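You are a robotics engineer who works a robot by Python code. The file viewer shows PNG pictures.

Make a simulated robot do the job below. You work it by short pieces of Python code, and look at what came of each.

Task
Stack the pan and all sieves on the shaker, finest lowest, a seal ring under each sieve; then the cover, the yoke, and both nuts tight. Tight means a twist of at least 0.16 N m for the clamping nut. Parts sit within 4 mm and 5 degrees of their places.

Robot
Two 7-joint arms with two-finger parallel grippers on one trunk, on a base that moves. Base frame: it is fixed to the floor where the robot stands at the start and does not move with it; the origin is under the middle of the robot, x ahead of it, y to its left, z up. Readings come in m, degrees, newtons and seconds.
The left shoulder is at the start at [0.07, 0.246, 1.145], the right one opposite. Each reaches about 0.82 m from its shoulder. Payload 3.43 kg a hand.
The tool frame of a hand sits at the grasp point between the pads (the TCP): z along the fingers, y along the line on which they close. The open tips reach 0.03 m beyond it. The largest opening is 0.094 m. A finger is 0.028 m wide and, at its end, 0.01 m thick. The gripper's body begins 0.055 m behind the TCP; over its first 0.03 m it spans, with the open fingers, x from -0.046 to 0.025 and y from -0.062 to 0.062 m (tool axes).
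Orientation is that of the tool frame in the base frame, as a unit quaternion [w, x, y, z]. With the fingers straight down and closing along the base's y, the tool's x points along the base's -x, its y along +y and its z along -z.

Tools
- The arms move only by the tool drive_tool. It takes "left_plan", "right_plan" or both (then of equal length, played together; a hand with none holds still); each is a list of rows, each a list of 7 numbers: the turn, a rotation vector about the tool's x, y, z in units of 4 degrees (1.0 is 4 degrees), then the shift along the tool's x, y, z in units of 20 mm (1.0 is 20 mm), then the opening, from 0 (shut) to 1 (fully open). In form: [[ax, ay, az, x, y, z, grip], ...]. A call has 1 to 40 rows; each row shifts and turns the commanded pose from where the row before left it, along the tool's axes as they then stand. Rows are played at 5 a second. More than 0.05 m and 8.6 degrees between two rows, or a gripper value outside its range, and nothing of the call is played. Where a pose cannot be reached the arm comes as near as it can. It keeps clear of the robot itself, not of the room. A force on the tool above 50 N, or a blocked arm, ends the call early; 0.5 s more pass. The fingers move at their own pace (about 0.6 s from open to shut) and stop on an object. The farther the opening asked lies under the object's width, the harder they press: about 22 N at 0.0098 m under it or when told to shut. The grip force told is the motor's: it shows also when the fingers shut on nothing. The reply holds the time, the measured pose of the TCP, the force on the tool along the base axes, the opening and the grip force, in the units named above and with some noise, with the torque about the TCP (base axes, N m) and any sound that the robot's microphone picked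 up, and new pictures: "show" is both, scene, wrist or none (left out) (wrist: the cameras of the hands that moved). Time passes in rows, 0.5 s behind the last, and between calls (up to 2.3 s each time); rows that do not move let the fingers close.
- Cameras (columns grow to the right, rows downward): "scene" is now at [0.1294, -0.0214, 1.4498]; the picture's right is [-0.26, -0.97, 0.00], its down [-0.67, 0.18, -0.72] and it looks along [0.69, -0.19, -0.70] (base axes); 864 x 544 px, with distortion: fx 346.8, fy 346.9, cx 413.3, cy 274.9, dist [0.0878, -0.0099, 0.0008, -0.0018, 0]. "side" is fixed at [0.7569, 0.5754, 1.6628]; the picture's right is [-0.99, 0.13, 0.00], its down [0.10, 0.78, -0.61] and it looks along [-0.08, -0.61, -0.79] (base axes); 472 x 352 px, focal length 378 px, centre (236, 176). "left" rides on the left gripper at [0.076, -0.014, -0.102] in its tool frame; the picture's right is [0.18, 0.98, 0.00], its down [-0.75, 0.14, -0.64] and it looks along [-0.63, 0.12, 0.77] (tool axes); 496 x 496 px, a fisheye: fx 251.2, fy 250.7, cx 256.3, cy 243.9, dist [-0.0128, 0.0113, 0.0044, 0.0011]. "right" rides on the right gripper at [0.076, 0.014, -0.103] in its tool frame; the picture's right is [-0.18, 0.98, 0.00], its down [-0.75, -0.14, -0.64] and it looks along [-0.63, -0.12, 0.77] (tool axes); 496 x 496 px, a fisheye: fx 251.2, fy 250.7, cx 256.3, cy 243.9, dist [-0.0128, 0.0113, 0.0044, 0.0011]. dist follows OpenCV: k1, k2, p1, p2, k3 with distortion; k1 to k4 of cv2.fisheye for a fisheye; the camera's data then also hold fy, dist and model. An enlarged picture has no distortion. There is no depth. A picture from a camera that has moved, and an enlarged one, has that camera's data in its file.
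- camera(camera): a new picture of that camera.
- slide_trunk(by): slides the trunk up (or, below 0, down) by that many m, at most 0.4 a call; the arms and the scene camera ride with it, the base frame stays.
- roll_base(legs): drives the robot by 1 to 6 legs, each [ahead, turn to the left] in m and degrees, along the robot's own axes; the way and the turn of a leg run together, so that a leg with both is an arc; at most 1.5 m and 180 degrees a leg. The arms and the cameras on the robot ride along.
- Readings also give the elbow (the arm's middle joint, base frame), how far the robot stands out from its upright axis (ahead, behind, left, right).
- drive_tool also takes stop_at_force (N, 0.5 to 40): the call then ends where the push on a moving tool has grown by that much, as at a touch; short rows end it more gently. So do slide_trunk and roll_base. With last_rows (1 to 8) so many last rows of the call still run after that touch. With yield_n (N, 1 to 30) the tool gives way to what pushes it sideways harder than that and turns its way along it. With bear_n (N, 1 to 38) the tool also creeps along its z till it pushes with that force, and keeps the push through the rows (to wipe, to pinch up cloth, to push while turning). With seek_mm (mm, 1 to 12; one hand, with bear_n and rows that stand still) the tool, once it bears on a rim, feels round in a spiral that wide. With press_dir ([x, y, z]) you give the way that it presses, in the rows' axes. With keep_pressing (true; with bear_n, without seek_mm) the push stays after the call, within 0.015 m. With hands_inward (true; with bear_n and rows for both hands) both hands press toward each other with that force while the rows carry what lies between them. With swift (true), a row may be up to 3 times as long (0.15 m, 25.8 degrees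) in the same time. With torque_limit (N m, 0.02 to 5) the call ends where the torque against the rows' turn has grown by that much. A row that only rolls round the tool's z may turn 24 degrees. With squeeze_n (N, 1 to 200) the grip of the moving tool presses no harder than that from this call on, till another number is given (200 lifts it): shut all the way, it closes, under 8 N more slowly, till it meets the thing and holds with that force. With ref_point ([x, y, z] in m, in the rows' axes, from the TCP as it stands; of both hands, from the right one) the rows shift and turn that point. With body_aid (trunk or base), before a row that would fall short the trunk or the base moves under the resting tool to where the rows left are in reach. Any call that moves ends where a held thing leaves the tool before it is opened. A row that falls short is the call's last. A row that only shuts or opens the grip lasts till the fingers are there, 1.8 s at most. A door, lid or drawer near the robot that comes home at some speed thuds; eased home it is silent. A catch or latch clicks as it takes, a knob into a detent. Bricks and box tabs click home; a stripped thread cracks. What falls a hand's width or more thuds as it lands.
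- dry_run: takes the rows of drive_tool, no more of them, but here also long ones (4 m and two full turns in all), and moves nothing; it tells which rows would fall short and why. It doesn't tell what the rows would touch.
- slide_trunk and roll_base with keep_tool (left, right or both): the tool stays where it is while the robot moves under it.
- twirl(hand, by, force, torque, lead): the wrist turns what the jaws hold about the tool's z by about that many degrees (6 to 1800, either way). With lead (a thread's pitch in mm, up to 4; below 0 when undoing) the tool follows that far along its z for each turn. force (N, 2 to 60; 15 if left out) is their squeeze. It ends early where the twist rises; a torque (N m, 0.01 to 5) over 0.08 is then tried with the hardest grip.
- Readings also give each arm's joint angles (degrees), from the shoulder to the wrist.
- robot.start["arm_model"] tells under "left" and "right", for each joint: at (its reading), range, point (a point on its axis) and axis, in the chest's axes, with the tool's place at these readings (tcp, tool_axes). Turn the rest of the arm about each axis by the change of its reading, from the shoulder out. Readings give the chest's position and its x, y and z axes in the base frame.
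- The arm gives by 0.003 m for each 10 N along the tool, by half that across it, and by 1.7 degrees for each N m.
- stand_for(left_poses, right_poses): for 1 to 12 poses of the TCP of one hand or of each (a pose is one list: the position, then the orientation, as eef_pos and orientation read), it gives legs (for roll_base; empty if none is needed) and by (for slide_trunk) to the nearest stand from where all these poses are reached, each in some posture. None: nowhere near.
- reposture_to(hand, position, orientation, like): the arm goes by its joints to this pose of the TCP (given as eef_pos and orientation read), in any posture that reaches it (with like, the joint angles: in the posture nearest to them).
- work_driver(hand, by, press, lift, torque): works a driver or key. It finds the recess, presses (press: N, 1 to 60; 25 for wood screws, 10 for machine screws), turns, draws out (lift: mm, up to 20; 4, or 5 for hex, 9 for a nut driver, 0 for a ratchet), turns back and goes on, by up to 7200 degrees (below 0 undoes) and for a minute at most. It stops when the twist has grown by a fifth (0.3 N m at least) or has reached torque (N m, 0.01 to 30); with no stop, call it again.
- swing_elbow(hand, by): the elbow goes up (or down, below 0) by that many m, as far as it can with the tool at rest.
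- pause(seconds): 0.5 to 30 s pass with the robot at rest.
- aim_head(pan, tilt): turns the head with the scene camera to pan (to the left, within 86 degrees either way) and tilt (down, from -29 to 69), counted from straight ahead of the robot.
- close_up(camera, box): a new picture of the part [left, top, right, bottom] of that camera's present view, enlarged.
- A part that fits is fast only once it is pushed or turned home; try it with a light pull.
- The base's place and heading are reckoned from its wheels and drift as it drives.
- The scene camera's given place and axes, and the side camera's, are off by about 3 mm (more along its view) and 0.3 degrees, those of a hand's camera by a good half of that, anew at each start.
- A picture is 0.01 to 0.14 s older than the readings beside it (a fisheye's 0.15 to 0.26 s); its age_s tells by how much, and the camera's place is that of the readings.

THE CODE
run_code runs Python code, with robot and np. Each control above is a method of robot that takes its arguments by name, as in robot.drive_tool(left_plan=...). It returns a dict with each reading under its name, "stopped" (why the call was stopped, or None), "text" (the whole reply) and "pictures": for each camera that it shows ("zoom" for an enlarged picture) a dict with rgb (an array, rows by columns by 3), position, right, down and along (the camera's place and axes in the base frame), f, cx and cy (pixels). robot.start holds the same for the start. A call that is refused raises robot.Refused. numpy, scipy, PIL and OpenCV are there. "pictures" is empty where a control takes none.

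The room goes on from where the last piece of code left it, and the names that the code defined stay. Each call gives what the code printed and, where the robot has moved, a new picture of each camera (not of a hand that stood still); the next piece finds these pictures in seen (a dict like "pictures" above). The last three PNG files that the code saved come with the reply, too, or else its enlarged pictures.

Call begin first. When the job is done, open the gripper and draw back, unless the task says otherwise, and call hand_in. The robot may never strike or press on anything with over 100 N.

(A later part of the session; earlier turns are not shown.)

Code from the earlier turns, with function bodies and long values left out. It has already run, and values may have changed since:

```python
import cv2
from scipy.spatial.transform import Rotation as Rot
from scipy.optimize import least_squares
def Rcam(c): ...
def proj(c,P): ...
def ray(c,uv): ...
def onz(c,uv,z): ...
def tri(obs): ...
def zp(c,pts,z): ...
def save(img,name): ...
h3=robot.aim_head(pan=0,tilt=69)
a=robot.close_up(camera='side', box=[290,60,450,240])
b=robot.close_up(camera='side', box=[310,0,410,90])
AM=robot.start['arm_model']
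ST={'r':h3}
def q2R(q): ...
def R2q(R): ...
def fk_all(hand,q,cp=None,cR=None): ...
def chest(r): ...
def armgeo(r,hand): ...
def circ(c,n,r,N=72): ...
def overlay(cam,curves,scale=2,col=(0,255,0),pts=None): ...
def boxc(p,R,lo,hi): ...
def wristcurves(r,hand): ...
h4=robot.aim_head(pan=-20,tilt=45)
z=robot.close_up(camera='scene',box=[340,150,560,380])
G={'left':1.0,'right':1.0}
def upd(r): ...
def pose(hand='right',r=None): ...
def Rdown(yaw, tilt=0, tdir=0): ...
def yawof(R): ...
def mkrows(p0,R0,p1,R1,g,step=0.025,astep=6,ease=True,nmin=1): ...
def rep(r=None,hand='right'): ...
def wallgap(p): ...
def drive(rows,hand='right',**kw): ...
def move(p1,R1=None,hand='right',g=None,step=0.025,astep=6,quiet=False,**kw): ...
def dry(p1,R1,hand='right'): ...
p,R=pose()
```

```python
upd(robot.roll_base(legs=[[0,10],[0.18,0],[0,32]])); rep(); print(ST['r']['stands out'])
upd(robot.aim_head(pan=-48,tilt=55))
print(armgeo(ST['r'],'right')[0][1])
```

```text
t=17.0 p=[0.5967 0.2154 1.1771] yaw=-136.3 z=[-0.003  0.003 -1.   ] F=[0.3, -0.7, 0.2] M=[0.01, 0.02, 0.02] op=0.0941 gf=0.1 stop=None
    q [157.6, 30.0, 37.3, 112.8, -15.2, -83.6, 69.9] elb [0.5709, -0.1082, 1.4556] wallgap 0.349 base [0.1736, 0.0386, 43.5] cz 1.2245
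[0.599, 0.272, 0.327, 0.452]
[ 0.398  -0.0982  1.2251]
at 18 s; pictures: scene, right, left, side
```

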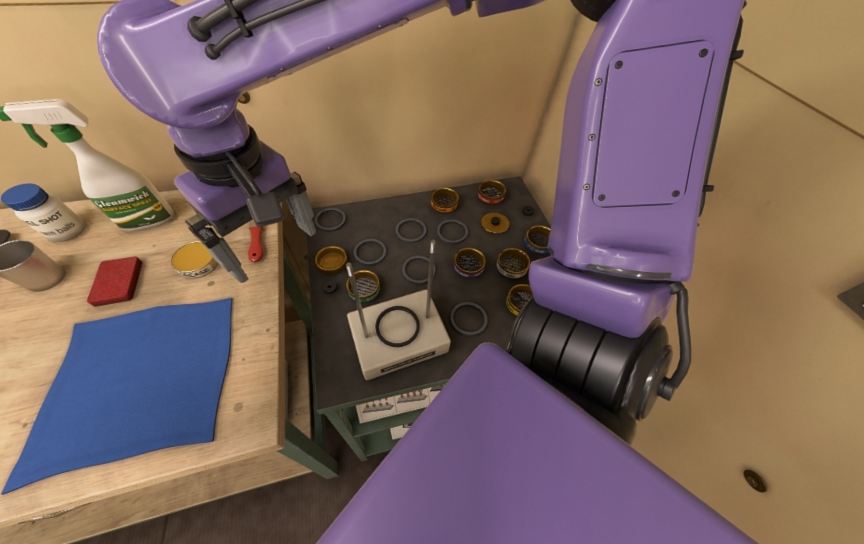

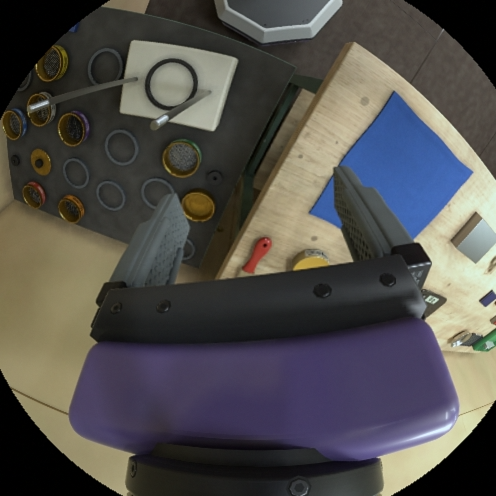

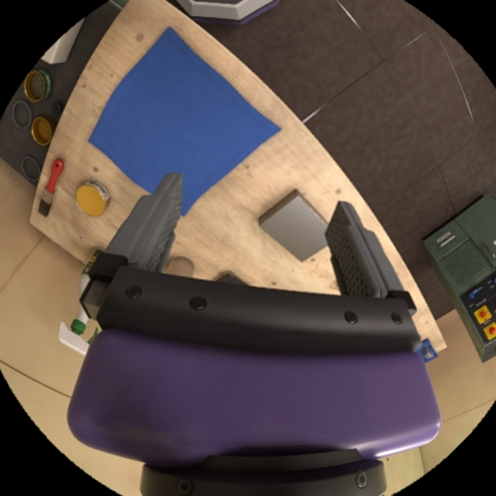

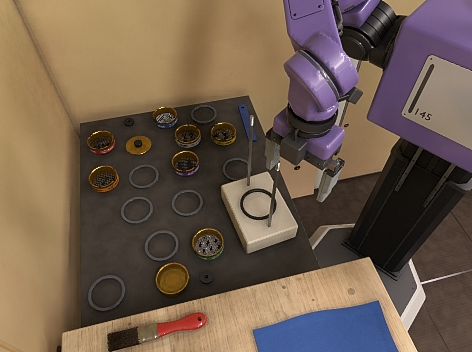

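```python
move([0.80,0.15,1.17],Rdown(200))
upd(robot.slide_trunk(by=-0.10)); rep()
move([0.82,0.13,0.96],Rdown(200))
```

```text
t=20.9 p=[0.7983 0.1517 1.1712] yaw=-160.0 z=[ 0.006  0.003 -1.   ] F=[-0.1, -0.4, -1.0] M=[-0.01, 0.01, -0.03] op=0.0941 gf=0.0 stop=None
    q [151.1, 37.8, 21.5, 88.5, -17.3, -90.8, 66.7] elb [0.6146, -0.1227, 1.4182] wallgap 0.329 base [0.1736, 0.0386, 43.4] cz 1.2248
    TEXT: ["right joints allow a turn about the tool's z of: [150.0, -300.0]"]
t=22.7 p=[0.7986 0.1506 1.071 ] yaw=-160.1 z=[ 0.007  0.005 -1.   ] F=[0.1, 0.8, 1.4] M=[-0.02, -0.05, 0.02] op=0.0941 gf=0.0 stop=None
    q [151.0, 38.0, 21.9, 88.7, -17.8, -90.7, 67.0] elb [0.6125, -0.1251, 1.3172] wallgap 0.327 base [0.1736, 0.0386, 43.4] cz 1.1263
t=24.8 p=[0.8202 0.1306 0.9582] yaw=-160.0 z=[-0.003 -0.007 -1.   ] F=[-0.7, 0.3, 0.2] M=[-0.01, 0.02, -0.03] op=0.0941 gf=0.0 stop=None
    q [140.9, 42.3, 18.7, 91.0, -29.5, -75.8, 60.6] elb [0.6426, -0.1236, 1.2788] wallgap 0.325 base [0.1736, 0.0386, 43.4] cz 1.1251
    TEXT: ["right joints allow a turn about the tool's z of: [170.0, -250.0]"]
at 25 s; pictures: scene, right, left, side
```

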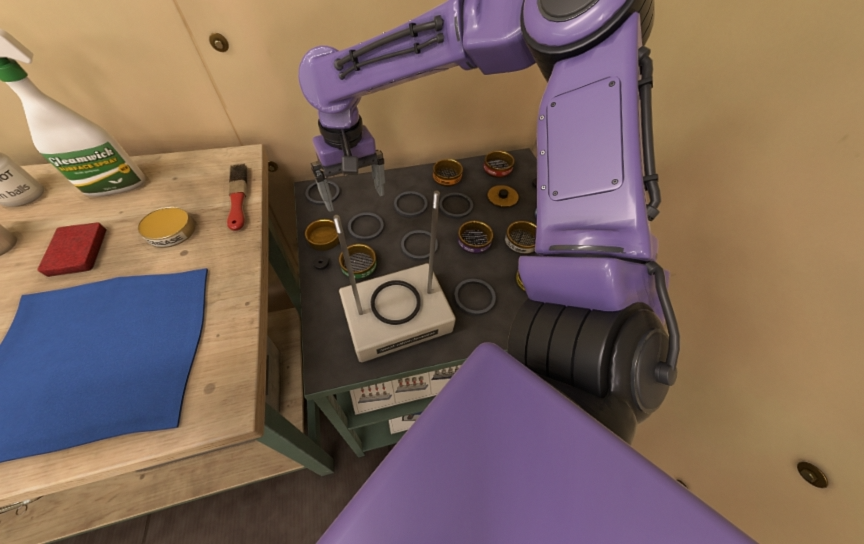

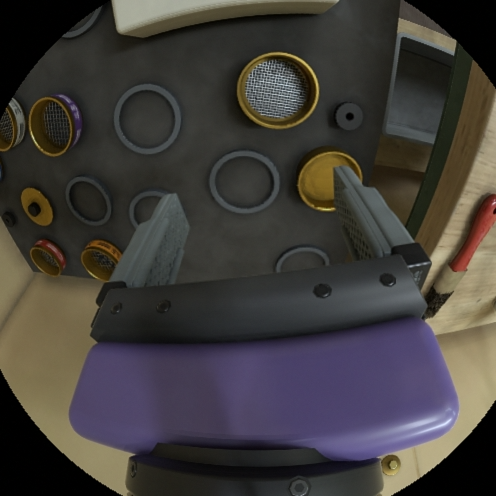

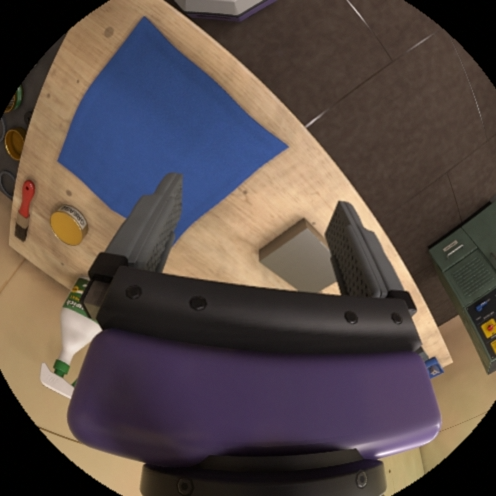

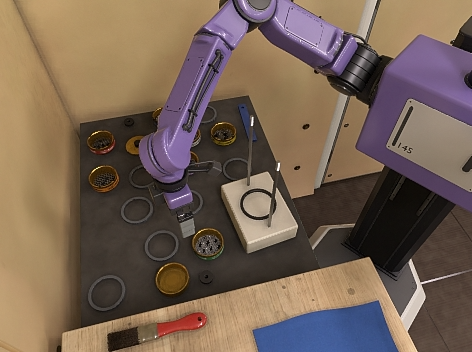

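```python
def zoom(cam,box): return robot.close_up(camera=cam,box=[int(round(x)) for x in box])['pictures']['zoom']
za=zoom('right',[225,40,335,150]); zb=zoom('right',[195,130,295,230]); zc_=zoom('right',[15,80,105,170])
print({k:v for k,v in za.items() if k!='rgb'},za['rgb'].shape)
print({k:v for k,v in seen['right'].items() if k!='rgb'})
```

```text
{'position': array([0.7423, 0.1184, 1.0616]), 'right': array([-0.1638,  0.9865, -0.0046]), 'down': array([0.7584, 0.1289, 0.6389]), 'along': array([ 0.6308,  0.1012, -0.7692]), 'f': 692.2, 'cx': 156.3, 'cy': 769.1, 'age_s': 0.154} (496, 496, 3)
{'position': array([0.7423, 0.1184, 1.0616]), 'right': array([-0.1638,  0.9865, -0.0046]), 'down': array([0.7584, 0.1289, 0.6389]), 'along': array([ 0.6308,  0.1012, -0.7692]), 'f': 251.2, 'cx': 256.3, 'cy': 243.9, 'fy': 250.7, 'dist': array([-0.0128,  0.0113,  0.0044,  0.0011]), 'model': 'fisheye', 'age_s': 0.154}
at 25 s; pictures: 030_zoom.png, 031_zoom.png, 032_zoom.png
```

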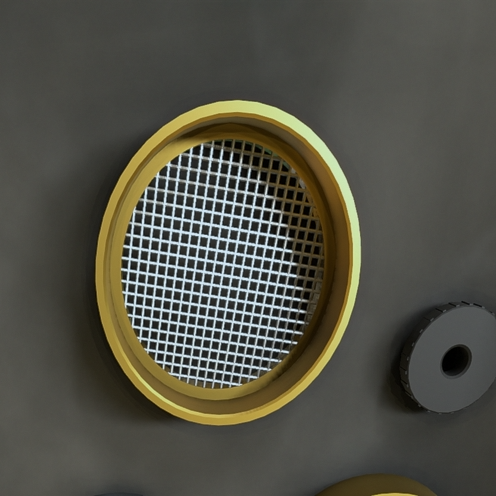

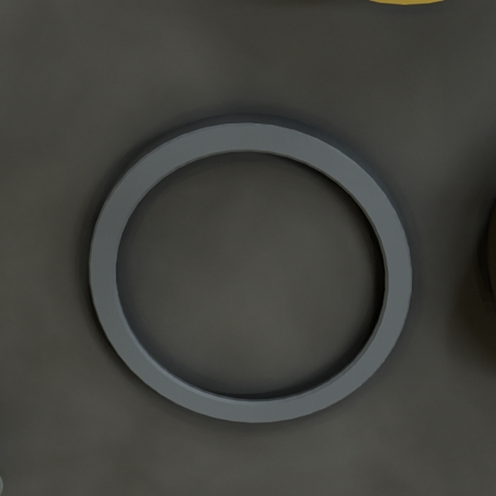

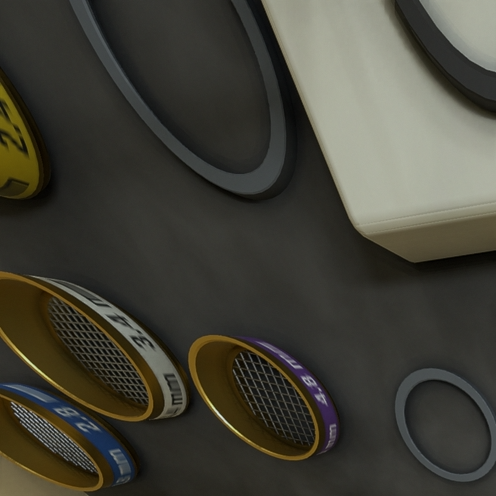

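```python
from scipy.ndimage import map_coordinates, gaussian_filter
RODS=np.array([[0.611,0.119],[0.644,-0.013]]); RODTOP=1.096
def rodpts():
    zz=np.linspace(0.85,RODTOP,30); return np.array([[x,y,z] for x,y in RODS for z in zz])
def dseg(P,a,b):
    t=np.clip((P-a)@(b-a)/((b-a)@(b-a)),0,1); return np.linalg.norm(P-(a+t[:,None]*(b-a)),axis=1)
def dbox(X,lo,hi): return np.linalg.norm(np.maximum(np.maximum(np.array(lo)-X,X-np.array(hi)),0),axis=1)
def handclear(p,R,P=None):
    P=rodpts() if P is None else P; X=(P-p)@R
    d={'body':dbox(X,(-0.025,-0.062,-0.11),(0.025,0.062,-0.055)).min(),'fing':dbox(X,(-0.014,-0.062,-0.055),(0.014,0.062,0.03)).min(),
       'box':dbox(X,(-0.047,-0.022,-0.11),(0,0.022,-0.06)).min(),'cam':dbox(X,(0.03,-0.004,-0.135),(0.107,0.034,-0.085)).min(),
       'wrist':min(dseg(X,np.array([0,0,-0.11]),np.array([0,0,-0.15])).min()-0.037,np.linalg.norm(X-[0,0,-0.19],axis=1).min()-0.05)}
    k=min(d,key=d.get); return round(d[k]-0.004,3),k
def armclear(S,E,W):
    P=rodpts(); u=(E-W)/np.linalg.norm(E-W)
    d={'upper':dseg(P,S,E).min()-0.06,'elbow':np.linalg.norm(P-E,axis=1).min()-0.08,'fore':dseg(P,E,W+u*0.05).min()-0.05}
    k=min(d,key=d.get); return round(d[k]-0.004,3),k
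def elbow_at(S,W,sw):
    L1,L2=0.291,0.336; d=np.linalg.norm(W-S); u=(W-S)/d
    if d>L1+L2: return None
    a=(L1**2-L2**2+d*d)/(2*d); h=np.sqrt(max(L1**2-a*a,0)); up=np.array([0,0,1.])-u*u[2]; up/=np.linalg.norm(up); rt=np.cross(u,up)
    return S+a*u+h*(np.cos(np.radians(sw))*up+np.sin(np.radians(sw))*rt)
def swivel(r=None):
    r=r or ST['r']; P,A,t,Rt=armgeo(r,'right'); S,E,W=P[1],np.array(r['right_elbow']),P[5]
    u=(W-S)/np.linalg.norm(W-S); up=np.array([0,0,1.])-u*u[2]; up/=np.linalg.norm(up); rt=np.cross(u,up)
    return np.degrees(np.arctan2((E-S)@rt,(E-S)@up)),S,E,W
def predict(p,R,dz=0,sws=(0,20,40,60)):
    S=swivel()[1]+[0,0,dz]; W=np.array(p)-R[:,2]*0.19
    out=[f'reach {np.linalg.norm(W-S):.3f}',handclear(np.array(p),R)]
    for sw in sws:
        E=elbow_at(S,W,sw)
        if E is not None: out.append((sw,armclear(S,E,W)))
    return out
def rep(r=None,hand='right'):
    r=r or ST['r']; p,R=pose(hand,r)
    print(f"t={r['time_s']} p={p} yaw={yawof(R)%360:.1f} z={R[:,2].round(3)} F={r[hand+'_contact_force']} M={r[hand+'_moment']} op={r[hand+'_opening']} gf={r[hand+'_gripper_force']} stop={r['stopped']}")
    sw,S,E,W=swivel(r)
    print('    q',r[hand+'_joint angles'],'sw %.0f'%sw,'wall %.2f'%wallgap(E),'clr',*armclear(S,E,W),*handclear(*pose('right',r)),'cz',r['chest position'][2])
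    ex=[l for l in r['text'].split('\n') if not any(l.startswith(k) for k in ('time_s','left_','right_','trunk travel','robot x','stands out','chest','head pan','right joints allow','left joints allow'))]
    if ex: print('    TEXT:',ex)
rep()
for dz in (0,0.05,0.12):
    print(dz,predict([0.857,0.204,0.83],Rdown(200),dz))
def look(C,rad=0.055,cam='right',h=0.02,ref=None):
    # zoom on a round region about C
    c=ref or robot.camera(camera=cam)['pictures'][cam]
    pts=np.vstack([circ(np.array(C)+[0,0,dz],[0,0,1],rad,24) for dz in (0,-h)])
    uv=proj(c,pts); lo=uv.min(0); hi=uv.max(0); H,W=c['rgb'].shape[:2]
    return zoom(cam,[max(lo[0],0),max(lo[1],0),min(hi[0],W),min(hi[1],H)])
def ortho(c,C,half=0.055,res=0.0002,R=None):
    n=int(2*half/res); s=(np.arange(n)-(n-1)/2)*res
    # picture: up = +x, left = +y
    X,Y=np.meshgrid(-s,-s,indexing='ij'); L=np.c_[X.ravel(),Y.ravel(),np.zeros(n*n)]
    P=np.array(C)+(L if R is None else L@R.T)
    uv=proj(c,P).astype(np.float32)
    return cv2.remap(np.ascontiguousarray(c['rgb']).astype(np.uint8),uv[:,0].reshape(n,n),uv[:,1].reshape(n,n),cv2.INTER_LINEAR)
rs=[robot.camera(camera='right') for _ in range(6)]
print(rs[0].keys())
print(np.array([np.r_[r['pictures']['right']['position'],r['pictures']['right']['along']] for r in rs]))
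rs=[robot.pause(seconds=0.5) for _ in range(6)]
print(np.array([np.r_[r['right_eef_pos'],r['right_orientation']] for r in rs]))
```

```text
t=24.8 p=[0.8202 0.1306 0.9582] yaw=200.0 z=[-0.003 -0.007 -1.   ] F=[-0.7, 0.3, 0.2] M=[-0.01, 0.02, -0.03] op=0.0941 gf=0.0 stop=None
    q [140.9, 42.3, 18.7, 91.0, -29.5, -75.8, 60.6] sw 44 wall 0.32 clr 0.093 fore 0.094 cam cz 1.1251
0 ['reach 0.560', (np.float64(0.149), 'cam'), (0, (np.float64(0.052), 'fore')), (20, (np.float64(0.031), 'elbow')), (40, (np.float64(0.008), 'elbow')), (60, (np.float64(-0.007), 'elbow'))]
0.05 ['reach 0.571', (np.float64(0.149), 'cam'), (0, (np.float64(0.062), 'fore')), (20, (np.float64(0.046), 'elbow')), (40, (np.float64(0.024), 'elbow')), (60, (np.float64(0.002), 'elbow'))]
0.12 ['reach 0.594', (np.float64(0.149), 'cam'), (0, (np.float64(0.066), 'fore')), (20, (np.float64(0.056), 'elbow')), (40, (np.float64(0.036), 'elbow')), (60, (np.float64(0.012), 'elbow'))]
dict_keys(['stopped', 'text', 'taken', 'pictures'])
[[ 0.7423  0.1184  1.0616  0.6308  0.1012 -0.7692]
 [ 0.7423  0.1184  1.0616  0.6308  0.1012 -0.7692]
 [ 0.7423  0.1184  1.0616  0.6308  0.1012 -0.7692]
 [ 0.7423  0.1184  1.0616  0.6308  0.1012 -0.7692]
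 [ 0.7423  0.1184  1.0616  0.6308  0.1012 -0.7692]
 [ 0.7423  0.1184  1.0616  0.6308  0.1012 -0.7692]]
[[ 0.8203  0.1307  0.9581 -0.002  -0.174   0.985  -0.003 ]
 [ 0.8203  0.1307  0.958  -0.002  -0.174   0.985  -0.003 ]
 [ 0.8203  0.1307  0.958  -0.002  -0.174   0.985  -0.003 ]
 [ 0.8203  0.1307  0.958  -0.002  -0.174   0.985  -0.003 ]
 [ 0.8203  0.1307  0.958  -0.002  -0.174   0.985  -0.003 ]
 [ 0.8203  0.1307  0.958  -0.002  -0.174   0.985  -0.003 ]]
at 28 s; pictures: scene, side
```

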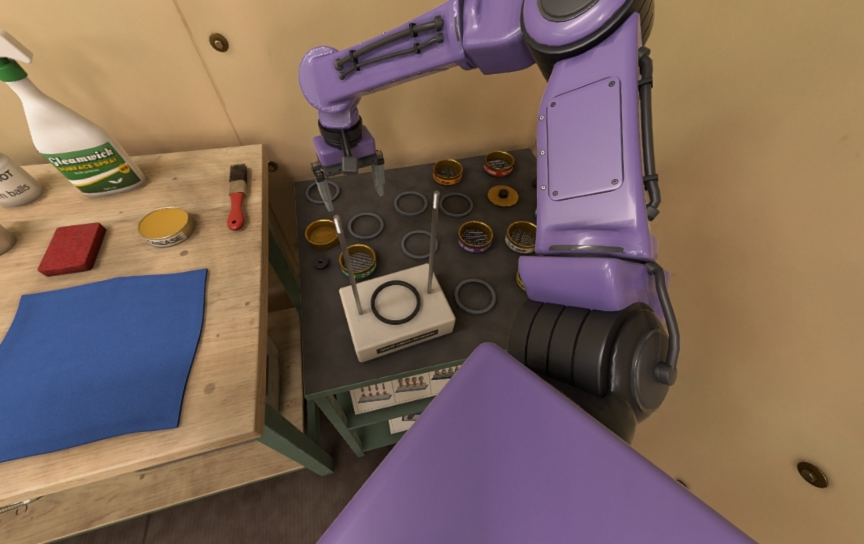

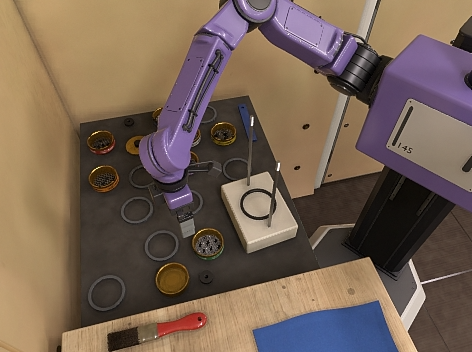

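```python
Cc=np.array([0.934,-0.014,0.792])
move([0.90,-0.02,0.96],Rdown(200))
upd(robot.swing_elbow(hand='right',by=0.04)); rep()
def settle(): return upd(robot.pause(seconds=0.6))
CAL=[]
def calview(yaw,tilt,tdir,dist,xo=0.02):
    R=Rdown(yaw,tilt,tdir); p=Cc-R@np.array([xo,0,dist])
    pr=predict(p,R); 
    move(p,R); settle()
    full=robot.camera(camera='right')['pictures']['right']
    z=look(Cc,0.06,h=0.005,ref=full); CAL.append(dict(z=z,full=full,pose=pose()))
for v in [(200,0,0,0.11),(140,0,0,0.11),(90,0,0,0.11),(180,30,0,0.12)]:
    print(predict(Cc-Rdown(*v[:3])@np.array([0.02,0,v[3]]),Rdown(*v[:3])))
    calview(*v)
save(np.hstack([ortho(c['z'],Cc,0.06,0.0003) for c in CAL]),'o1.png')
```

```text
t=30.1 p=[ 0.8981 -0.0197  0.9621] yaw=200.1 z=[-0.006  0.001 -1.   ] F=[0.6, 0.6, 0.4] M=[0.0, -0.02, 0.01] op=0.0941 gf=0.1 stop=None
    q [151.1, 60.5, 8.4, 82.7, -35.0, -85.7, 45.8] sw 56 wall 0.24 clr 0.135 fore 0.139 cam cz 1.1252
t=31.3 p=[ 0.8982 -0.02    0.9619] yaw=200.1 z=[-0.004  0.001 -1.   ] F=[0.4, 0.1, 0.5] M=[-0.01, 0.0, 0.02] op=0.0941 gf=0.0 stop=None
    q [152.1, 49.5, -3.5, 82.8, -23.9, -76.2, 36.2] sw 40 wall 0.27 clr 0.135 fore 0.139 cam cz 1.1247
['reach 0.563', (np.float64(0.193), 'cam'), (0, (np.float64(0.074), 'elbow')), (20, (np.float64(0.086), 'elbow')), (40, (np.float64(0.094), 'upper')), (60, (np.float64(0.098), 'upper'))]
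t=33.1 p=[ 0.9554 -0.0083  0.8997] yaw=199.9 z=[ 0.    -0.002 -1.   ] F=[-0.1, -0.3, -0.3] M=[0.0, -0.02, 0.01] op=0.0941 gf=0.0 stop=None
    q [126.9, 47.7, 8.6, 62.0, -18.0, -74.6, 27.5] sw 34 wall 0.31 clr 0.088 elbow 0.195 cam cz 1.1247
['reach 0.556', (np.float64(0.223), 'cam'), (0, (np.float64(0.083), 'elbow')), (20, (np.float64(0.096), 'upper')), (40, (np.float64(0.104), 'upper')), (60, (np.float64(0.109), 'upper'))]
t=36.5 p=[ 0.9459 -0.0286  0.9028] yaw=140.0 z=[-0.001 -0.002 -1.   ] F=[1.2, 0.4, 0.8] M=[-0.01, -0.02, 0.0] op=0.0941 gf=0.0 stop=None
    q [132.0, 41.7, -6.7, 66.7, -6.0, -68.3, 78.4] sw 20 wall 0.33 clr 0.095 elbow 0.219 cam cz 1.1256
['reach 0.541', (np.float64(0.224), 'body'), (0, (np.float64(0.096), 'upper')), (20, (np.float64(0.108), 'upper')), (40, (np.float64(0.116), 'upper')), (60, (np.float64(0.121), 'upper'))]
t=39.9 p=[ 0.9346 -0.0317  0.9033] yaw=89.8 z=[ 0.001 -0.001 -1.   ] F=[0.7, 0.8, 0.0] M=[-0.02, -0.02, 0.01] op=0.0941 gf=0.0 stop=None
    q [133.1, 34.2, -17.4, 71.4, 6.4, -63.0, 120.0] sw 9 wall 0.36 clr 0.101 upper 0.224 body cz 1.1258
['reach 0.411', (np.float64(0.083), 'cam'), (0, (np.float64(0.053), 'fore')), (20, (np.float64(0.061), 'fore')), (40, (np.float64(0.067), 'fore')), (60, (np.float64(0.071), 'fore'))]
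t=44.6 p=[ 0.8925 -0.0157  0.9046] yaw=179.7 z=[ 0.5    0.003 -0.866] F=[-1.1, -0.5, -0.2] M=[-0.02, -0.01, -0.02] op=0.0941 gf=0.1 stop=None
    q [145.8, 17.7, -26.9, 109.3, -49.9, -6.3, 64.2] sw -2 wall 0.40 clr 0.052 fore 0.084 cam cz 1.1256
at 45 s; pictures: scene, right, side, o1.png
```

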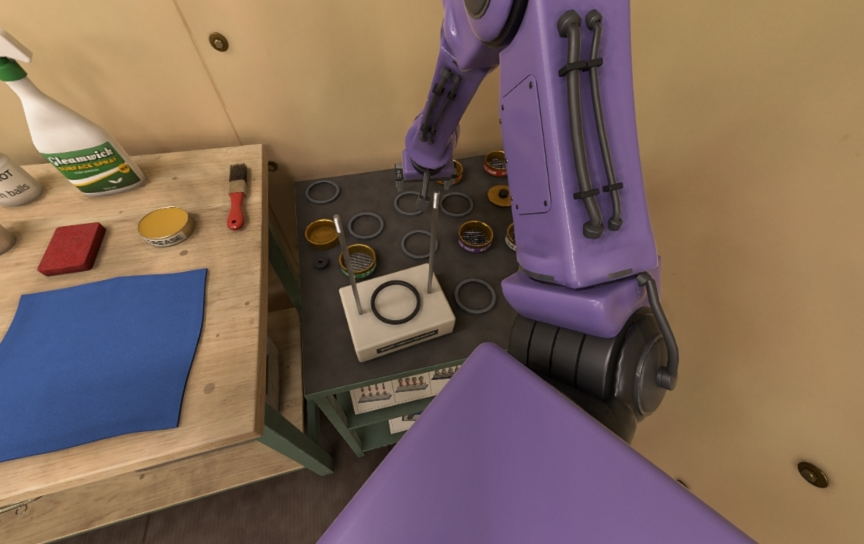

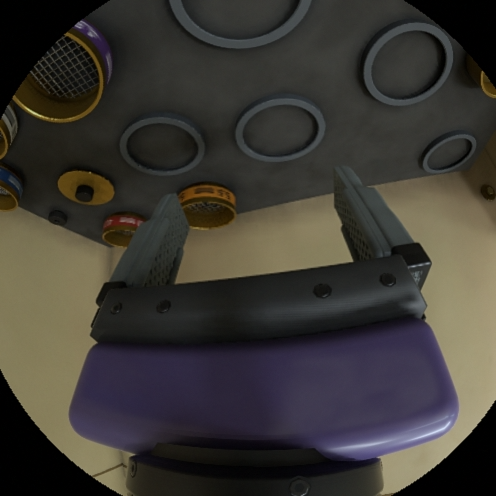

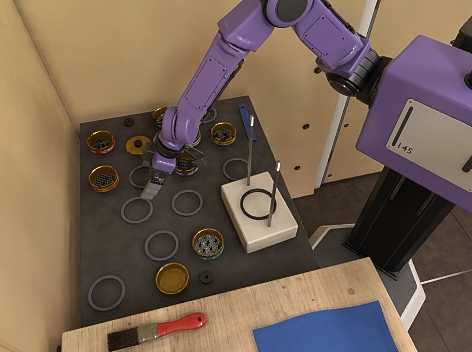

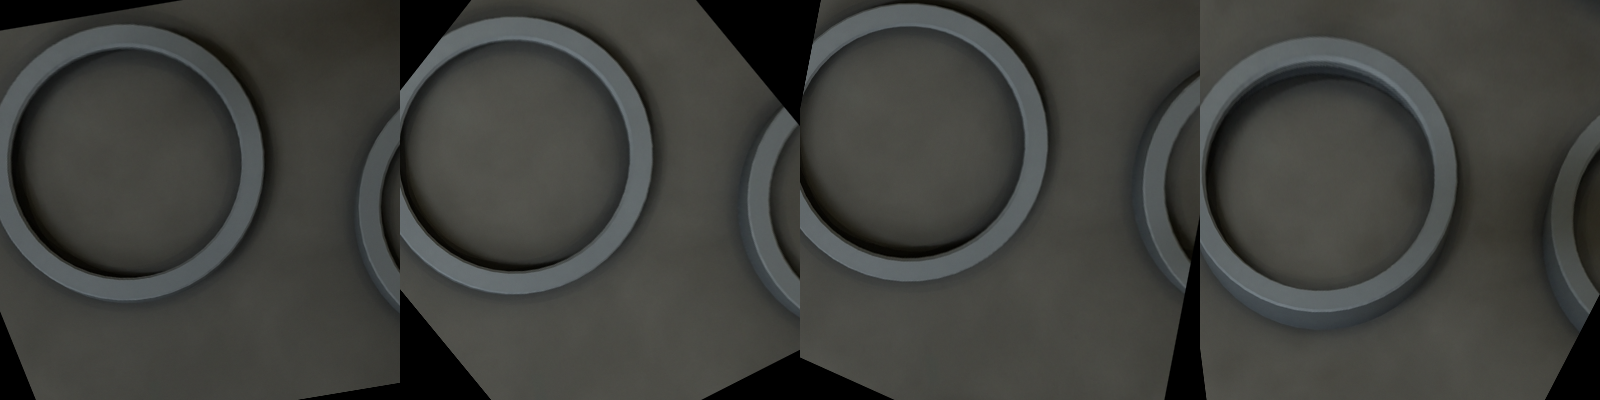

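```python
Cc=np.array([0.946,0.008,0.796])
def calview(yaw,tilt,tdir,dist,xo=0.015):
    R=Rdown(yaw,tilt,tdir); p=Cc-R@np.array([xo,0,dist])
    print(predict(p,R,sws=(0,30)))
    move(p,R); settle()
    full=robot.camera(camera='right')['pictures']['right']
    z=look(Cc,0.055,h=0.005,ref=full); CAL.append(dict(z=z,full=full,pose=pose()))
for v in [(180,25,0,0.09),(180,0,0,0.075),(240,0,0,0.075),(290,0,0,0.075),(270,20,90,0.09),(200,0,0,0.16),(100,0,0,0.075),(100,20,-80,0.09),(100,20,60,0.09)]:
    calview(*v)
ims=[ortho(c['z'],Cc,0.06,0.0004) for c in CAL[4:]]
save(np.vstack([np.hstack(ims[i:i+3]) for i in (0,3,6)]),'o1.png')
```

```text
['reach 0.461', (np.float64(0.121), 'cam'), (0, (np.float64(0.067), 'fore')), (30, (np.float64(0.078), 'fore'))]
t=46.2 p=[0.9194 0.0103 0.8832] yaw=180.1 z=[ 0.42  -0.004 -0.908] F=[-1.2, -0.6, 0.2] M=[0.02, 0.0, 0.0] op=0.0941 gf=0.1 stop=None
    q [141.0, 29.0, -16.4, 96.7, -46.8, -21.9, 62.8] sw 10 wall 0.37 clr 0.069 fore 0.119 cam cz 1.1256
['reach 0.577', (np.float64(0.207), 'cam'), (0, (np.float64(0.044), 'elbow')), (30, (np.float64(0.061), 'elbow'))]
t=48.8 p=[0.9607 0.0074 0.8728] yaw=179.9 z=[ 0.  0. -1.] F=[-0.2, 0.8, 0.0] M=[-0.01, 0.01, -0.02] op=0.0941 gf=0.0 stop=None
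    q [119.1, 44.6, 10.1, 56.9, -13.8, -72.2, 45.0] sw 30 wall 0.34 clr 0.059 elbow 0.206 cam cz 1.1256
['reach 0.572', (np.float64(0.226), 'cam'), (0, (np.float64(0.048), 'elbow')), (30, (np.float64(0.062), 'elbow'))]
t=52.4 p=[0.9559 0.0204 0.8702] yaw=240.2 z=[-0.003  0.001 -1.   ] F=[0.2, -0.6, 0.6] M=[-0.01, 0.02, 0.0] op=0.0941 gf=0.2 stop=None
    q [116.8, 49.1, 21.6, 58.3, -25.0, -75.3, -7.9] sw 41 wall 0.32 clr 0.062 elbow 0.229 cam cz 1.1252
['reach 0.560', (np.float64(0.229), 'body'), (0, (np.float64(0.059), 'elbow')), (30, (np.float64(0.073), 'elbow'))]
t=55.8 p=[0.9407 0.0223 0.8718] yaw=290.0 z=[ 0. -0. -1.] F=[-1.2, 0.0, 0.2] M=[0.01, 0.04, -0.01] op=0.0941 gf=0.0 stop=None
    q [118.0, 55.3, 29.4, 65.1, -36.0, -77.3, -50.6] sw 51 wall 0.29 clr 0.083 elbow 0.229 body cz 1.1253
['reach 0.552', (np.float64(0.236), 'body'), (0, (np.float64(0.083), 'elbow')), (30, (np.float64(0.109), 'upper'))]
t=58.2 p=[ 0.944  -0.0091  0.885 ] yaw=270.1 z=[-0.     0.343 -0.94 ] F=[-0.2, 0.0, -0.3] M=[-0.02, -0.03, 0.0] op=0.0941 gf=0.1 stop=None
    q [124.0, 69.9, 30.5, 67.6, -28.7, -71.5, -47.3] sw 62 wall 0.23 clr 0.123 upper 0.234 body cz 1.1253
['reach 0.574', (np.float64(0.201), 'cam'), (0, (np.float64(0.085), 'elbow')), (30, (np.float64(0.094), 'elbow'))]
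t=62.3 p=[0.9583 0.0148 0.9548] yaw=200.0 z=[ 0.007  0.005 -1.   ] F=[0.6, -0.2, -0.7] M=[0.01, -0.02, 0.02] op=0.0941 gf=0.1 stop=None
    q [129.9, 47.5, 14.5, 59.7, -19.1, -84.0, 34.0] sw 40 wall 0.31 clr 0.098 upper 0.198 cam cz 1.1248
['reach 0.562', (np.float64(0.236), 'body'), (0, (np.float64(0.061), 'elbow')), (30, (np.float64(0.08), 'elbow'))]
t=67.2 p=[ 0.9506 -0.0086  0.872 ] yaw=99.8 z=[-0.007 -0.002 -1.   ] F=[0.1, 0.7, 0.5] M=[0.01, 0.0, 0.0] op=0.0941 gf=0.1 stop=None
    q [123.8, 39.4, -4.1, 62.2, -2.4, -66.6, 117.3] sw 17 wall 0.35 clr 0.072 elbow 0.238 body cz 1.1244
['reach 0.569', (np.float64(0.235), 'body'), (0, (np.float64(0.048), 'elbow')), (30, (np.float64(0.048), 'elbow'))]
t=69.6 p=[0.9413 0.0251 0.886 ] yaw=99.7 z=[ 0.064 -0.337 -0.939] F=[0.5, 0.1, -0.4] M=[0.01, 0.0, -0.02] op=0.0941 gf=0.1 stop=None
    q [119.2, 22.3, -10.1, 61.3, -4.8, -71.9, 132.3] sw 3 wall 0.43 clr 0.051 elbow 0.233 body cz 1.1245
['reach 0.508', (np.float64(0.205), 'body'), (0, (np.float64(0.104), 'fore')), (30, (np.float64(0.131), 'fore'))]
t=72.5 p=[ 0.9352 -0.035   0.8771] yaw=101.7 z=[ 0.167  0.292 -0.942] F=[-1.1, -0.4, 0.5] M=[-0.01, 0.0, -0.02] op=0.0941 gf=0.1 stop=None
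    q [146.0, 54.0, -12.8, 81.9, -12.5, -43.0, 102.9] sw 33 wall 0.26 clr 0.131 fore 0.208 body cz 1.1253
at 73 s; pictures: scene, right, side, o1.png
```

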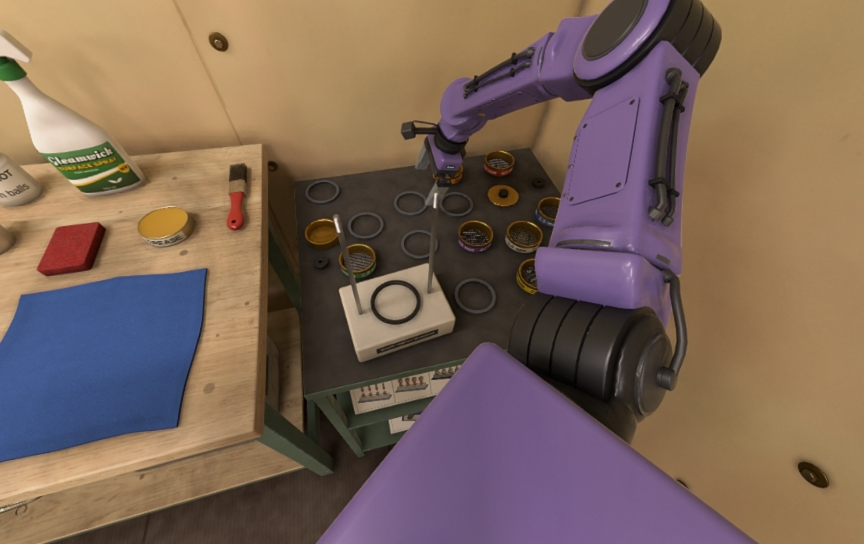

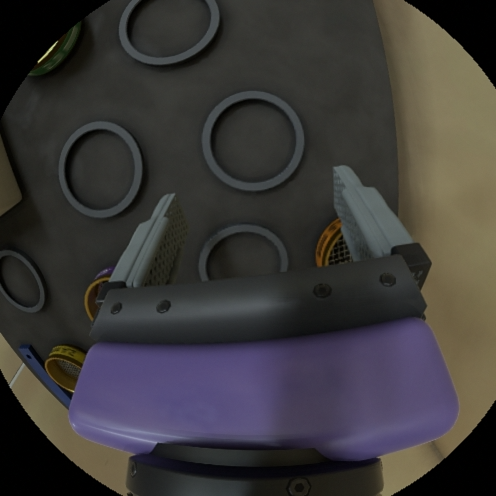

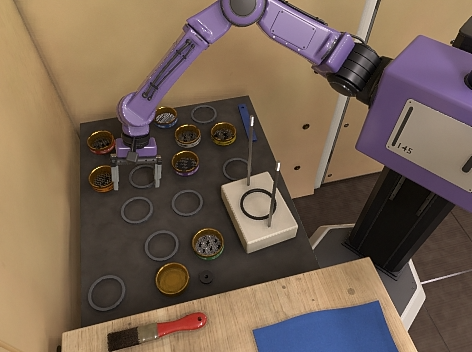

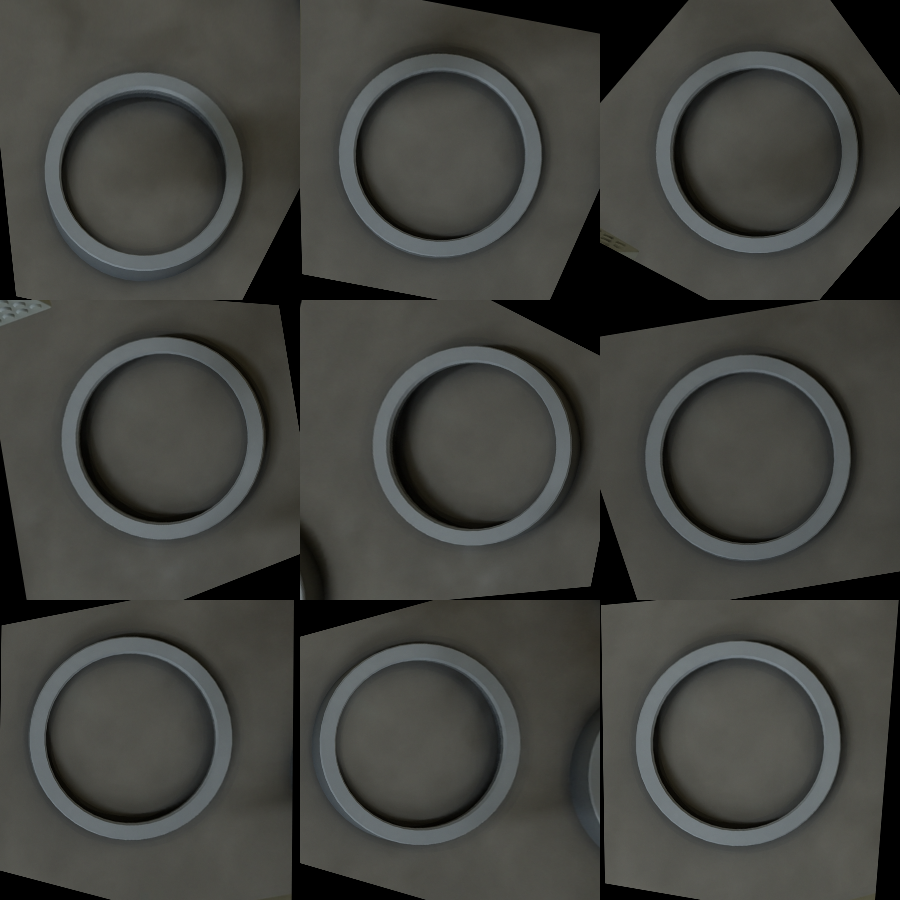

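```python
def samp(c,P,sig=0.7):
    uv=proj(c,P); key='_sm%g'%sig
    if key not in c: c[key]=cv2.GaussianBlur(c['rgb'].astype(np.float32),(0,0),sig)
    im=c[key]; H,W=im.shape[:2]
    v=np.stack([map_coordinates(im[:,:,k],[uv[:,1],uv[:,0]],order=1,mode='nearest') for k in range(3)],1)
    ok=(uv[:,0]>1)&(uv[:,0]<W-2)&(uv[:,1]>1)&(uv[:,1]<H-2)
    return v,ok,uv
LUM=np.array([0.33,0.34,0.33])
def edges(c,C,r,pol,w=0.0015,N=120,R=None,wt=LUM,thr=3,angs=None,res=0.00005):
    # pol=-1: darker outward. returns uv of edge points, strengths
    R=np.eye(3) if R is None else R
    t=np.linspace(0,2*np.pi,N,endpoint=False) if angs is None else np.radians(angs); s=np.arange(-w-0.0005,w+0.0005,res)
    D=np.c_[np.cos(t),np.sin(t),0*t]@R.T
    P=np.array(C)+D[:,None,:]*(r+s)[None,:,None]
    v,ok,uv=samp(c,P.reshape(-1,3)); v=(v@wt).reshape(len(t),-1); ok=ok.reshape(len(t),-1)
    k=int(round(0.00025/res)); g=np.zeros_like(v); g[:,k:-k]=v[:,2*k:]-v[:,:-2*k]
    g=g*pol if pol else np.abs(g)
    g[:,np.abs(s)>w]=0; g[~ok]=0
    j=g.argmax(1); st=g.max(1); good=(st>thr)&ok.all(1)&(np.abs(s[j])<w-res*1.5)
    Pe=np.array(C)+D*(r+s[j])[:,None]
    return proj(c,Pe[good]) if good.any() else np.zeros((0,2)),st[good]
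def coarse(c,C,ro,ri,half=0.062,wt=LUM,res=0.0005):
    im=ortho(c,C,half,res).astype(np.float32)@wt; n=im.shape[0]
    m=int((ro+0.004)/res); yy,xx=np.mgrid[-m:m+1,-m:m+1]*res; rr=np.hypot(xx,yy)
    b=min(0.003,(ro-ri)/2)
    T=((rr<ro)&(rr>ri)).astype(np.float32); T/=T.sum(); B=(((rr>ro)&(rr<ro+b))|((rr<ri)&(rr>ri-b))).astype(np.float32); T-=B/B.sum()
    sc=cv2.filter2D(im.astype(np.float32),-1,T,borderType=cv2.BORDER_REPLICATE); k=int(max(half-ro,0.01)/res); cen=n//2
    sub=sc[cen-k:cen+k,cen-k:cen+k]; i,j=np.unravel_index(sub.argmax(),sub.shape); i+=cen-k; j+=cen-k
    return np.array(C)+[-(i-(n-1)/2)*res,-(j-(n-1)/2)*res,0]
def fitcirc(c,uvs,C,radii=None):
    Ps=[onz(c,uv,C[2]) for uv in uvs]
    def f(x): return np.concatenate([np.hypot(P[:,0]-x[0],P[:,1]-x[1])-x[2+i] for i,P in enumerate(Ps)])*1000
    x0=np.r_[C[:2],[np.median(np.hypot(P[:,0]-C[0],P[:,1]-C[1])) for P in Ps]]
    s=least_squares(f,x0,loss='cauchy',f_scale=0.15,x_scale=0.001); return s.x,np.median(np.abs(s.fun)),len(s.fun)
def annulus(c,C,ro,ri,wt=LUM,half=0.062,docoarse=True):
    C=coarse(c,C,ro,ri,half,wt) if docoarse else np.array(C,float)
    for w in (0.002,0.001):
        uo,_=edges(c,C,ro,-1,w,wt=wt); ui,_=edges(c,C,ri,+1,w,wt=wt)
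        x,e,n=fitcirc(c,[uo,ui],C); C=np.r_[x[:2],C[2]]; ro,ri=x[2:]
    return C,ro,ri,e,n,uo,ui
for v in CAL:
    C,ro,ri,e,n,uo,ui=annulus(v['z'],Cc,0.0405,0.034); v['uo']=uo; v['ui']=ui
    print(C,round(ro,5),round(ri,5),round(e,3),n)
# tool pose from the camera's nominal pose
def camtool(c,ps):
    p,R=ps; return R.T@(c['position']-p), Rcam(c)@R
ct=[camtool(v['z'],v['pose']) for v in CAL]
CT_p=np.mean([a for a,b in ct],0); u,s,vt=np.linalg.svd(np.mean([b for a,b in ct],0)); CT_R=u@vt
print(CT_p,np.std([a for a,b in ct],0),CT_R)
def toolof(c):
    R=Rcam(c).T@CT_R; return c['position']-R@CT_p,R
def corr(c,x):
    p,R=toolof(c); d=dict(c); Rc=Rot.from_rotvec(x[3:6]).as_matrix()@Rcam(c)
    d['position']=c['position']+R@x[:3]; d['right'],d['down'],d['along']=Rc; return d
def fres(x,prior=True):
    out=[]
    for v in CAL:
        c=corr(v['z'],x)
        for uv,r in ((v['uo'],x[9]),(v['ui'],x[10])):
            P=onz(c,uv,x[8]); out.append((np.hypot(P[:,0]-x[6],P[:,1]-x[7])-r)*1000)
    return np.concatenate(out+([x[:3]/0.002*0.5,x[3:6]/0.003*0.5] if prior else []))
s=least_squares(fres,np.r_[np.zeros(6),Cc,0.0405,0.034],loss='soft_l1',f_scale=0.3,x_scale=0.001)
print(s.x[:3]*1000,np.degrees(s.x[3:6]),s.x[6:],np.median(np.abs(s.fun)))
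HE=s.x[:6].copy()
for v in CAL:
    c=corr(v['z'],HE); x,e,n=fitcirc(c,[v['uo'],v['ui']],s.x[6:9]); print(((x-s.x[[6,7,9,10]])*1000).round(2),round(e,3))
```

```text
[0.9439 0.0076 0.796 ] 0.04062 0.03392 0.053 236
[0.9464 0.0121 0.796 ] 0.04079 0.03406 0.045 222
[0.9512 0.0139 0.796 ] 0.04086 0.03414 0.049 200
[0.9372 0.0098 0.796 ] 0.04019 0.0336 0.134 232
[0.9371 0.0105 0.796 ] 0.03962 0.03311 0.12 239
[0.9438 0.0118 0.796 ] 0.04057 0.03386 0.051 240
[0.9451 0.0051 0.796 ] 0.04041 0.03373 0.053 229
[0.9507 0.0028 0.796 ] 0.04049 0.03383 0.063 216
[ 0.9476 -0.0009  0.796 ] 0.03983 0.03353 0.097 230
[0.943  0.0088 0.796 ] 0.04103 0.0343 0.049 240
[0.9507 0.0157 0.796 ] 0.04058 0.03388 0.049 240
[0.9483 0.0202 0.796 ] 0.04023 0.03359 0.091 240
[0.9486 0.0127 0.796 ] 0.04093 0.03419 0.047 240
[ 0.0766  0.0142 -0.1014] [0.0006 0.0009 0.0009] [[-0.1841  0.9829  0.0005]
 [-0.7537 -0.1408 -0.6419]
 [-0.6309 -0.1186  0.7668]]
[-1.1913 -3.2123 -0.0207] [ 0.4228 -1.4702  1.5578] [0.9495 0.0097 0.7872 0.0427 0.0358] 0.3186125184491718
[-0.05 -0.04 -0.12 -0.21] 0.074
[ 0.06 -0.65 -0.02 -0.15] 0.043
[-0.05  0.04  0.   -0.11] 0.048
[0.39 0.13 0.26 0.14] 0.204
[-0.33 -1.01 -0.08 -0.17] 0.17
[ 0.45  0.91  0.08 -0.07] 0.069
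[-0.12  0.12 -0.05 -0.16] 0.075
[ 0.69 -0.39 -0.   -0.1 ] 0.09
[ 0.04 -0.06 -0.07  0.05] 0.152
[-0.57  0.09 -0.12 -0.18] 0.044
[ 0.62  0.01  0.08 -0.06] 0.054
[-1.04  0.29  0.22  0.06] 0.107
[ 0.2  -0.26  0.01 -0.11] 0.053
at 73 s; pictures: none, as the robot has not moved
```

```python
for v,(a,b) in zip(CAL,ct):
    print((a*1000).round(1), np.degrees(Rot.from_matrix(b@CT_R.T).as_rotvec()).round(2), np.abs(v['z']['position']-v['full']['position']).max(), v['z']['f'],v['z']['cx'],v['z']['cy'])
def fit_variant(usepose,free,loss='soft_l1'):
    def cam(v):
        if not usepose: return v['z']
        p,R=v['pose']; d=dict(v['z']); d['position']=p+R@CT_p; d['right'],d['down'],d['along']=CT_R@R.T; return d
    cams=[cam(v) for v in CAL]
    def fr(x):
        out=[]
        for v,c0 in zip(CAL,cams):
            c=corr(c0,x)
            for uv,r in ((v['uo'],x[9]),(v['ui'],x[10])):
                P=onz(c,uv,x[8]); out.append((np.hypot(P[:,0]-x[6],P[:,1]-x[7])-r)*1000)
        return np.concatenate(out+[x[:3]/0.002*free,x[3:6]/0.003*free])
    s=least_squares(fr,np.r_[np.zeros(6),Cc,0.0405,0.034],loss='linear',x_scale=0.001)
    print(usepose,free,s.x[:3]*1000,np.degrees(s.x[3:6]),s.x[6:],np.sqrt(np.mean(s.fun**2)))
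    print(np.array([((fitcirc(corr(c0,s.x),[v['uo'],v['ui']],s.x[6:9])[0]-s.x[[6,7,9,10]])*1000).round(2) for v,c0 in zip(CAL,cams)]).T)
    return s.x
for up in (False,True):
    for fr_ in (0.1,5): fit_variant(up,fr_)
```

```text
[  76.4   13.9 -101. ] [-0.   -0.08  0.11] 0.0 692.7 254.4 629.7
[  75.3   15.1 -101.5] [-0.04  0.07 -0.02] 0.0 720.7 248.9 632.1
[  75.8   15.2 -100.7] [-0.02  0.08 -0.21] 0.0 725.0 268.2 629.4
[  76.5   14.1 -103.3] [ 0.04 -0.06 -0.  ] 0.0 747.6 262.6 673.6
[  77.1   12.7 -101.2] [-0.05  0.11 -0.09] 0.0 751.7 262.1 603.1
[  75.6   14.4 -101.3] [-0.05 -0.24 -0.08] 0.0 704.4 261.6 570.4
[  77.2   14.9 -100.4] [ 0.15  0.02 -0.01] 0.0 689.2 252.4 560.5
[  77.2   15.6 -101. ] [-0.03  0.21 -0.03] 0.0 697.2 261.4 558.5
[  76.5   13.2 -100.6] [ 0.03 -0.1   0.06] 0.0 737.9 267.9 604.2
[  77.3   12.9 -101.7] [0.03 0.03 0.05] 0.0 952.7 261.0 760.5
[  76.8   14.6 -102.1] [-0.03 -0.12  0.04] 0.0 697.2 270.8 571.8
[  76.5   14.2 -103.3] [-0.09  0.11  0.07] 0.0 757.0 254.7 611.3
[  77.3   14.1 -100.7] [ 0.07 -0.02  0.11] 0.0 735.1 273.6 586.7
False 0.1 [-1.4286 -3.4296  0.0285] [ 0.3571 -1.5899  1.6709] [0.9495 0.0097 0.7872 0.0427 0.0357] 0.5214656343585347
[[-0.1   0.07 -0.01  0.32 -0.27  0.51 -0.11  0.67  0.05 -0.61  0.73 -0.94  0.32]
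 [-0.02 -0.62  0.01  0.14 -0.99  0.93  0.12 -0.43 -0.09  0.13 -0.05  0.25 -0.31]
 [-0.15 -0.04 -0.01  0.22 -0.12  0.05 -0.08 -0.03 -0.1  -0.14  0.05  0.19 -0.  ]
 [-0.23 -0.15 -0.11  0.1  -0.19 -0.09 -0.18 -0.11  0.02 -0.19 -0.08  0.05 -0.11]]
False 5 [-2.7379 -0.7799 -0.6676] [ 0.103  -0.0722  0.1827] [0.9497 0.0095 0.7873 0.0427 0.0357] 0.6433246511089155
[[ 0.41  0.63  0.6   0.91 -0.6   0.35 -0.16  0.62 -0.15 -1.12  0.51 -1.08 -0.13]
 [-0.29 -0.9  -0.07  0.11 -0.83  0.94  0.24 -0.33 -0.09 -0.21  0.11  0.49 -0.03]
 [-0.16 -0.04  0.04  0.27 -0.14  0.07 -0.06  0.01 -0.13 -0.13  0.08  0.19 -0.  ]
 [-0.24 -0.15 -0.06  0.13 -0.24 -0.07 -0.17 -0.08  0.04 -0.18 -0.05  0.05 -0.1 ]]
True 0.1 [-0.3945  3.0888 -2.3557] [0.6535 0.6633 0.5635] [0.9496 0.0099 0.7869 0.0433 0.0363] 0.5860773168415975
[[ 0.49 -0.45 -0.24  0.26  0.54 -0.51  0.23  0.89 -1.22 -0.58  0.37 -0.12  0.56]
 [-0.26 -0.75  0.67 -0.45  0.65 -0.19  0.02  0.26 -0.41  0.36 -0.19  0.47 -0.79]
 [-0.15 -0.2   0.03 -0.28  0.06  0.18  0.21  0.19 -0.08 -0.32 -0.01 -0.17  0.05]
 [-0.21 -0.28 -0.04 -0.28 -0.01  0.03  0.09  0.13  0.44 -0.33 -0.08 -0.25 -0.05]]
True 5 [-2.1284  0.1072 -0.9038] [0.1856 0.1251 0.1465] [0.9495 0.0099 0.7868 0.0429 0.0359] 0.656726175699038
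[[ 0.41 -0.4  -0.12  0.3   0.66 -0.48  0.49  1.15 -0.82 -1.09  0.23 -0.12  0.61]
 [-0.37 -0.85  0.51 -0.33  0.58 -0.41 -0.15  0.28 -0.51  1.02 -0.27  0.41 -0.72]
 [-0.09 -0.06  0.16 -0.2   0.02  0.14  0.14  0.14  0.05 -0.23 -0.04 -0.19  0.13]
 [-0.18 -0.17  0.05 -0.29 -0.11 -0.01  0.01  0.03  0.19 -0.26 -0.14 -0.27  0.01]]
at 73 s; pictures: none, as the robot has not moved
```

```python
def Rmean(Rs):
    u,s,vt=np.linalg.svd(np.sum(Rs,0)); return u@vt
def fusedtool(c,ps):
    p1,R1=toolof(c); R=Rmean([R1,ps[1]])
    return 0.5*((c['position']-R@CT_p)+ps[0]),R
def camfrom(c,p,R,x=None):
    x=HE if x is None else x
    d={k:v for k,v in c.items()}; d['position']=p+R@(CT_p+x[:3]); d['right'],d['down'],d['along']=Rot.from_rotvec(x[3:6]).as_matrix()@CT_R@R.T; d['tool']=(p,R); return d
for v in CAL: v['ft']=fusedtool(v['z'],v['pose'])
n=len(CAL)
def fr(x):
    out=[]
    for i,v in enumerate(CAL):
        c=camfrom(v['z'],v['ft'][0]+x[11+3*i:14+3*i],v['ft'][1],x[:6])
        for uv,r in ((v['uo'],x[9]),(v['ui'],x[10])):
            P=onz(c,uv,x[8]); out.append((np.hypot(P[:,0]-x[6],P[:,1]-x[7])-r)/0.0005)
    return np.concatenate(out+[x[:3]/0.0018,x[3:6]/0.003,x[11:]/0.0005])
s=least_squares(fr,np.r_[np.zeros(6),0.9495,0.0097,0.787,0.0427,0.0357,np.zeros(3*n)],x_scale=0.001)
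print(s.x[:3]*1000,np.degrees(s.x[3:6]),s.x[6:11]*1000); print((s.x[11:].reshape(-1,3)*1000).round(1).T)
print('sd',np.sqrt(np.diag(np.linalg.inv(s.jac.T@s.jac)))[:11]*1000)
HE=s.x[:6].copy()
def fix(c,r=None): return camfrom(c,*fusedtool(c,pose('right',r)))
FULL0=seen['right']
def see(C,rad=0.055,h=0.01):
    ref=camfrom(FULL0,*pose()); return fix(look(C,rad,h=h,ref=ref))
Cp=np.array([0.812,-0.150,0.81])
move([0.90,-0.10,0.92],Rdown(150))
SV=[]
for yaw,tilt,tdir,dist in [(150,0,0,0.08),(60,0,0,0.08),(90,35,-90,0.09)]:
    R=Rdown(yaw,tilt,tdir); p=Cp-R@np.array([0.015,0,dist]); print(predict(p,R,sws=(0,30)))
    if tilt: break
    move(p,R); settle(); SV.append(see(Cp,0.055,0.03))
```

```text
[-4.0437 -0.3133  2.3568] [0.0095 0.0924 0.2291] [949.4664   9.5079 787.4934  41.9637  35.1451]
[[-0.4 -0.  -0.1 -0.1 -0.2  0.1 -0.  -0.7  0.6  1.  -0.4  0.5 -0.2]
 [ 0.4  1.1 -0.1  0.4 -0.2 -0.4 -0.2 -0.2  0.2 -0.6 -0.1 -0.6  0.2]
 [ 0.4  0.1 -0.9 -0.3  0.4 -0.   0.2  0.2  0.  -0.1  0.2  0.2 -0.3]]
sd [0.3991 0.4011 1.0636 1.1014 2.2893 1.6639 0.1681 0.168  0.6182 0.2065 0.173 ]
t=75.9 p=[ 0.9014 -0.1005  0.9194] yaw=150.0 z=[-0.001  0.004 -1.   ] F=[-0.3, -0.1, -0.4] M=[0.02, 0.0, 0.01] op=0.0941 gf=0.0 stop=None
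    q [158.0, 53.3, -17.9, 84.3, -25.1, -68.3, 73.9] sw 37 wall 0.24 clr 0.154 upper 0.163 cam cz 1.1257
['reach 0.435', (np.float64(0.118), 'cam'), (0, (np.float64(0.127), 'fore')), (30, (np.float64(0.152), 'fore'))]
t=77.6 p=[ 0.8244 -0.1548  0.8903] yaw=150.1 z=[-0.001  0.002 -1.   ] F=[-1.0, -0.6, -0.9] M=[-0.01, -0.02, -0.03] op=0.0941 gf=0.1 stop=None
    q [166.0, 41.3, -41.1, 103.8, -17.3, -47.2, 55.7] sw 20 wall 0.26 clr 0.143 fore 0.116 cam cz 1.1252
['reach 0.416', (np.float64(0.15), 'body'), (0, (np.float64(0.124), 'fore')), (30, (np.float64(0.148), 'fore'))]
t=82.2 p=[ 0.8026 -0.1646  0.8899] yaw=60.0 z=[ 0.003 -0.005 -1.   ] F=[-0.1, 0.3, 0.0] M=[0.02, 0.0, -0.01] op=0.0941 gf=0.0 stop=None
    q [149.5, 23.4, -48.3, 108.8, 25.5, -40.7, 109.8] sw -9 wall 0.36 clr 0.115 fore 0.149 body cz 1.1263
['reach 0.434', (np.float64(0.103), 'body'), (0, (np.float64(0.052), 'fore')), (30, (np.float64(0.065), 'fore'))]
at 83 s; pictures: scene, right, side, 105_zoom.png, 108_zoom.png
```

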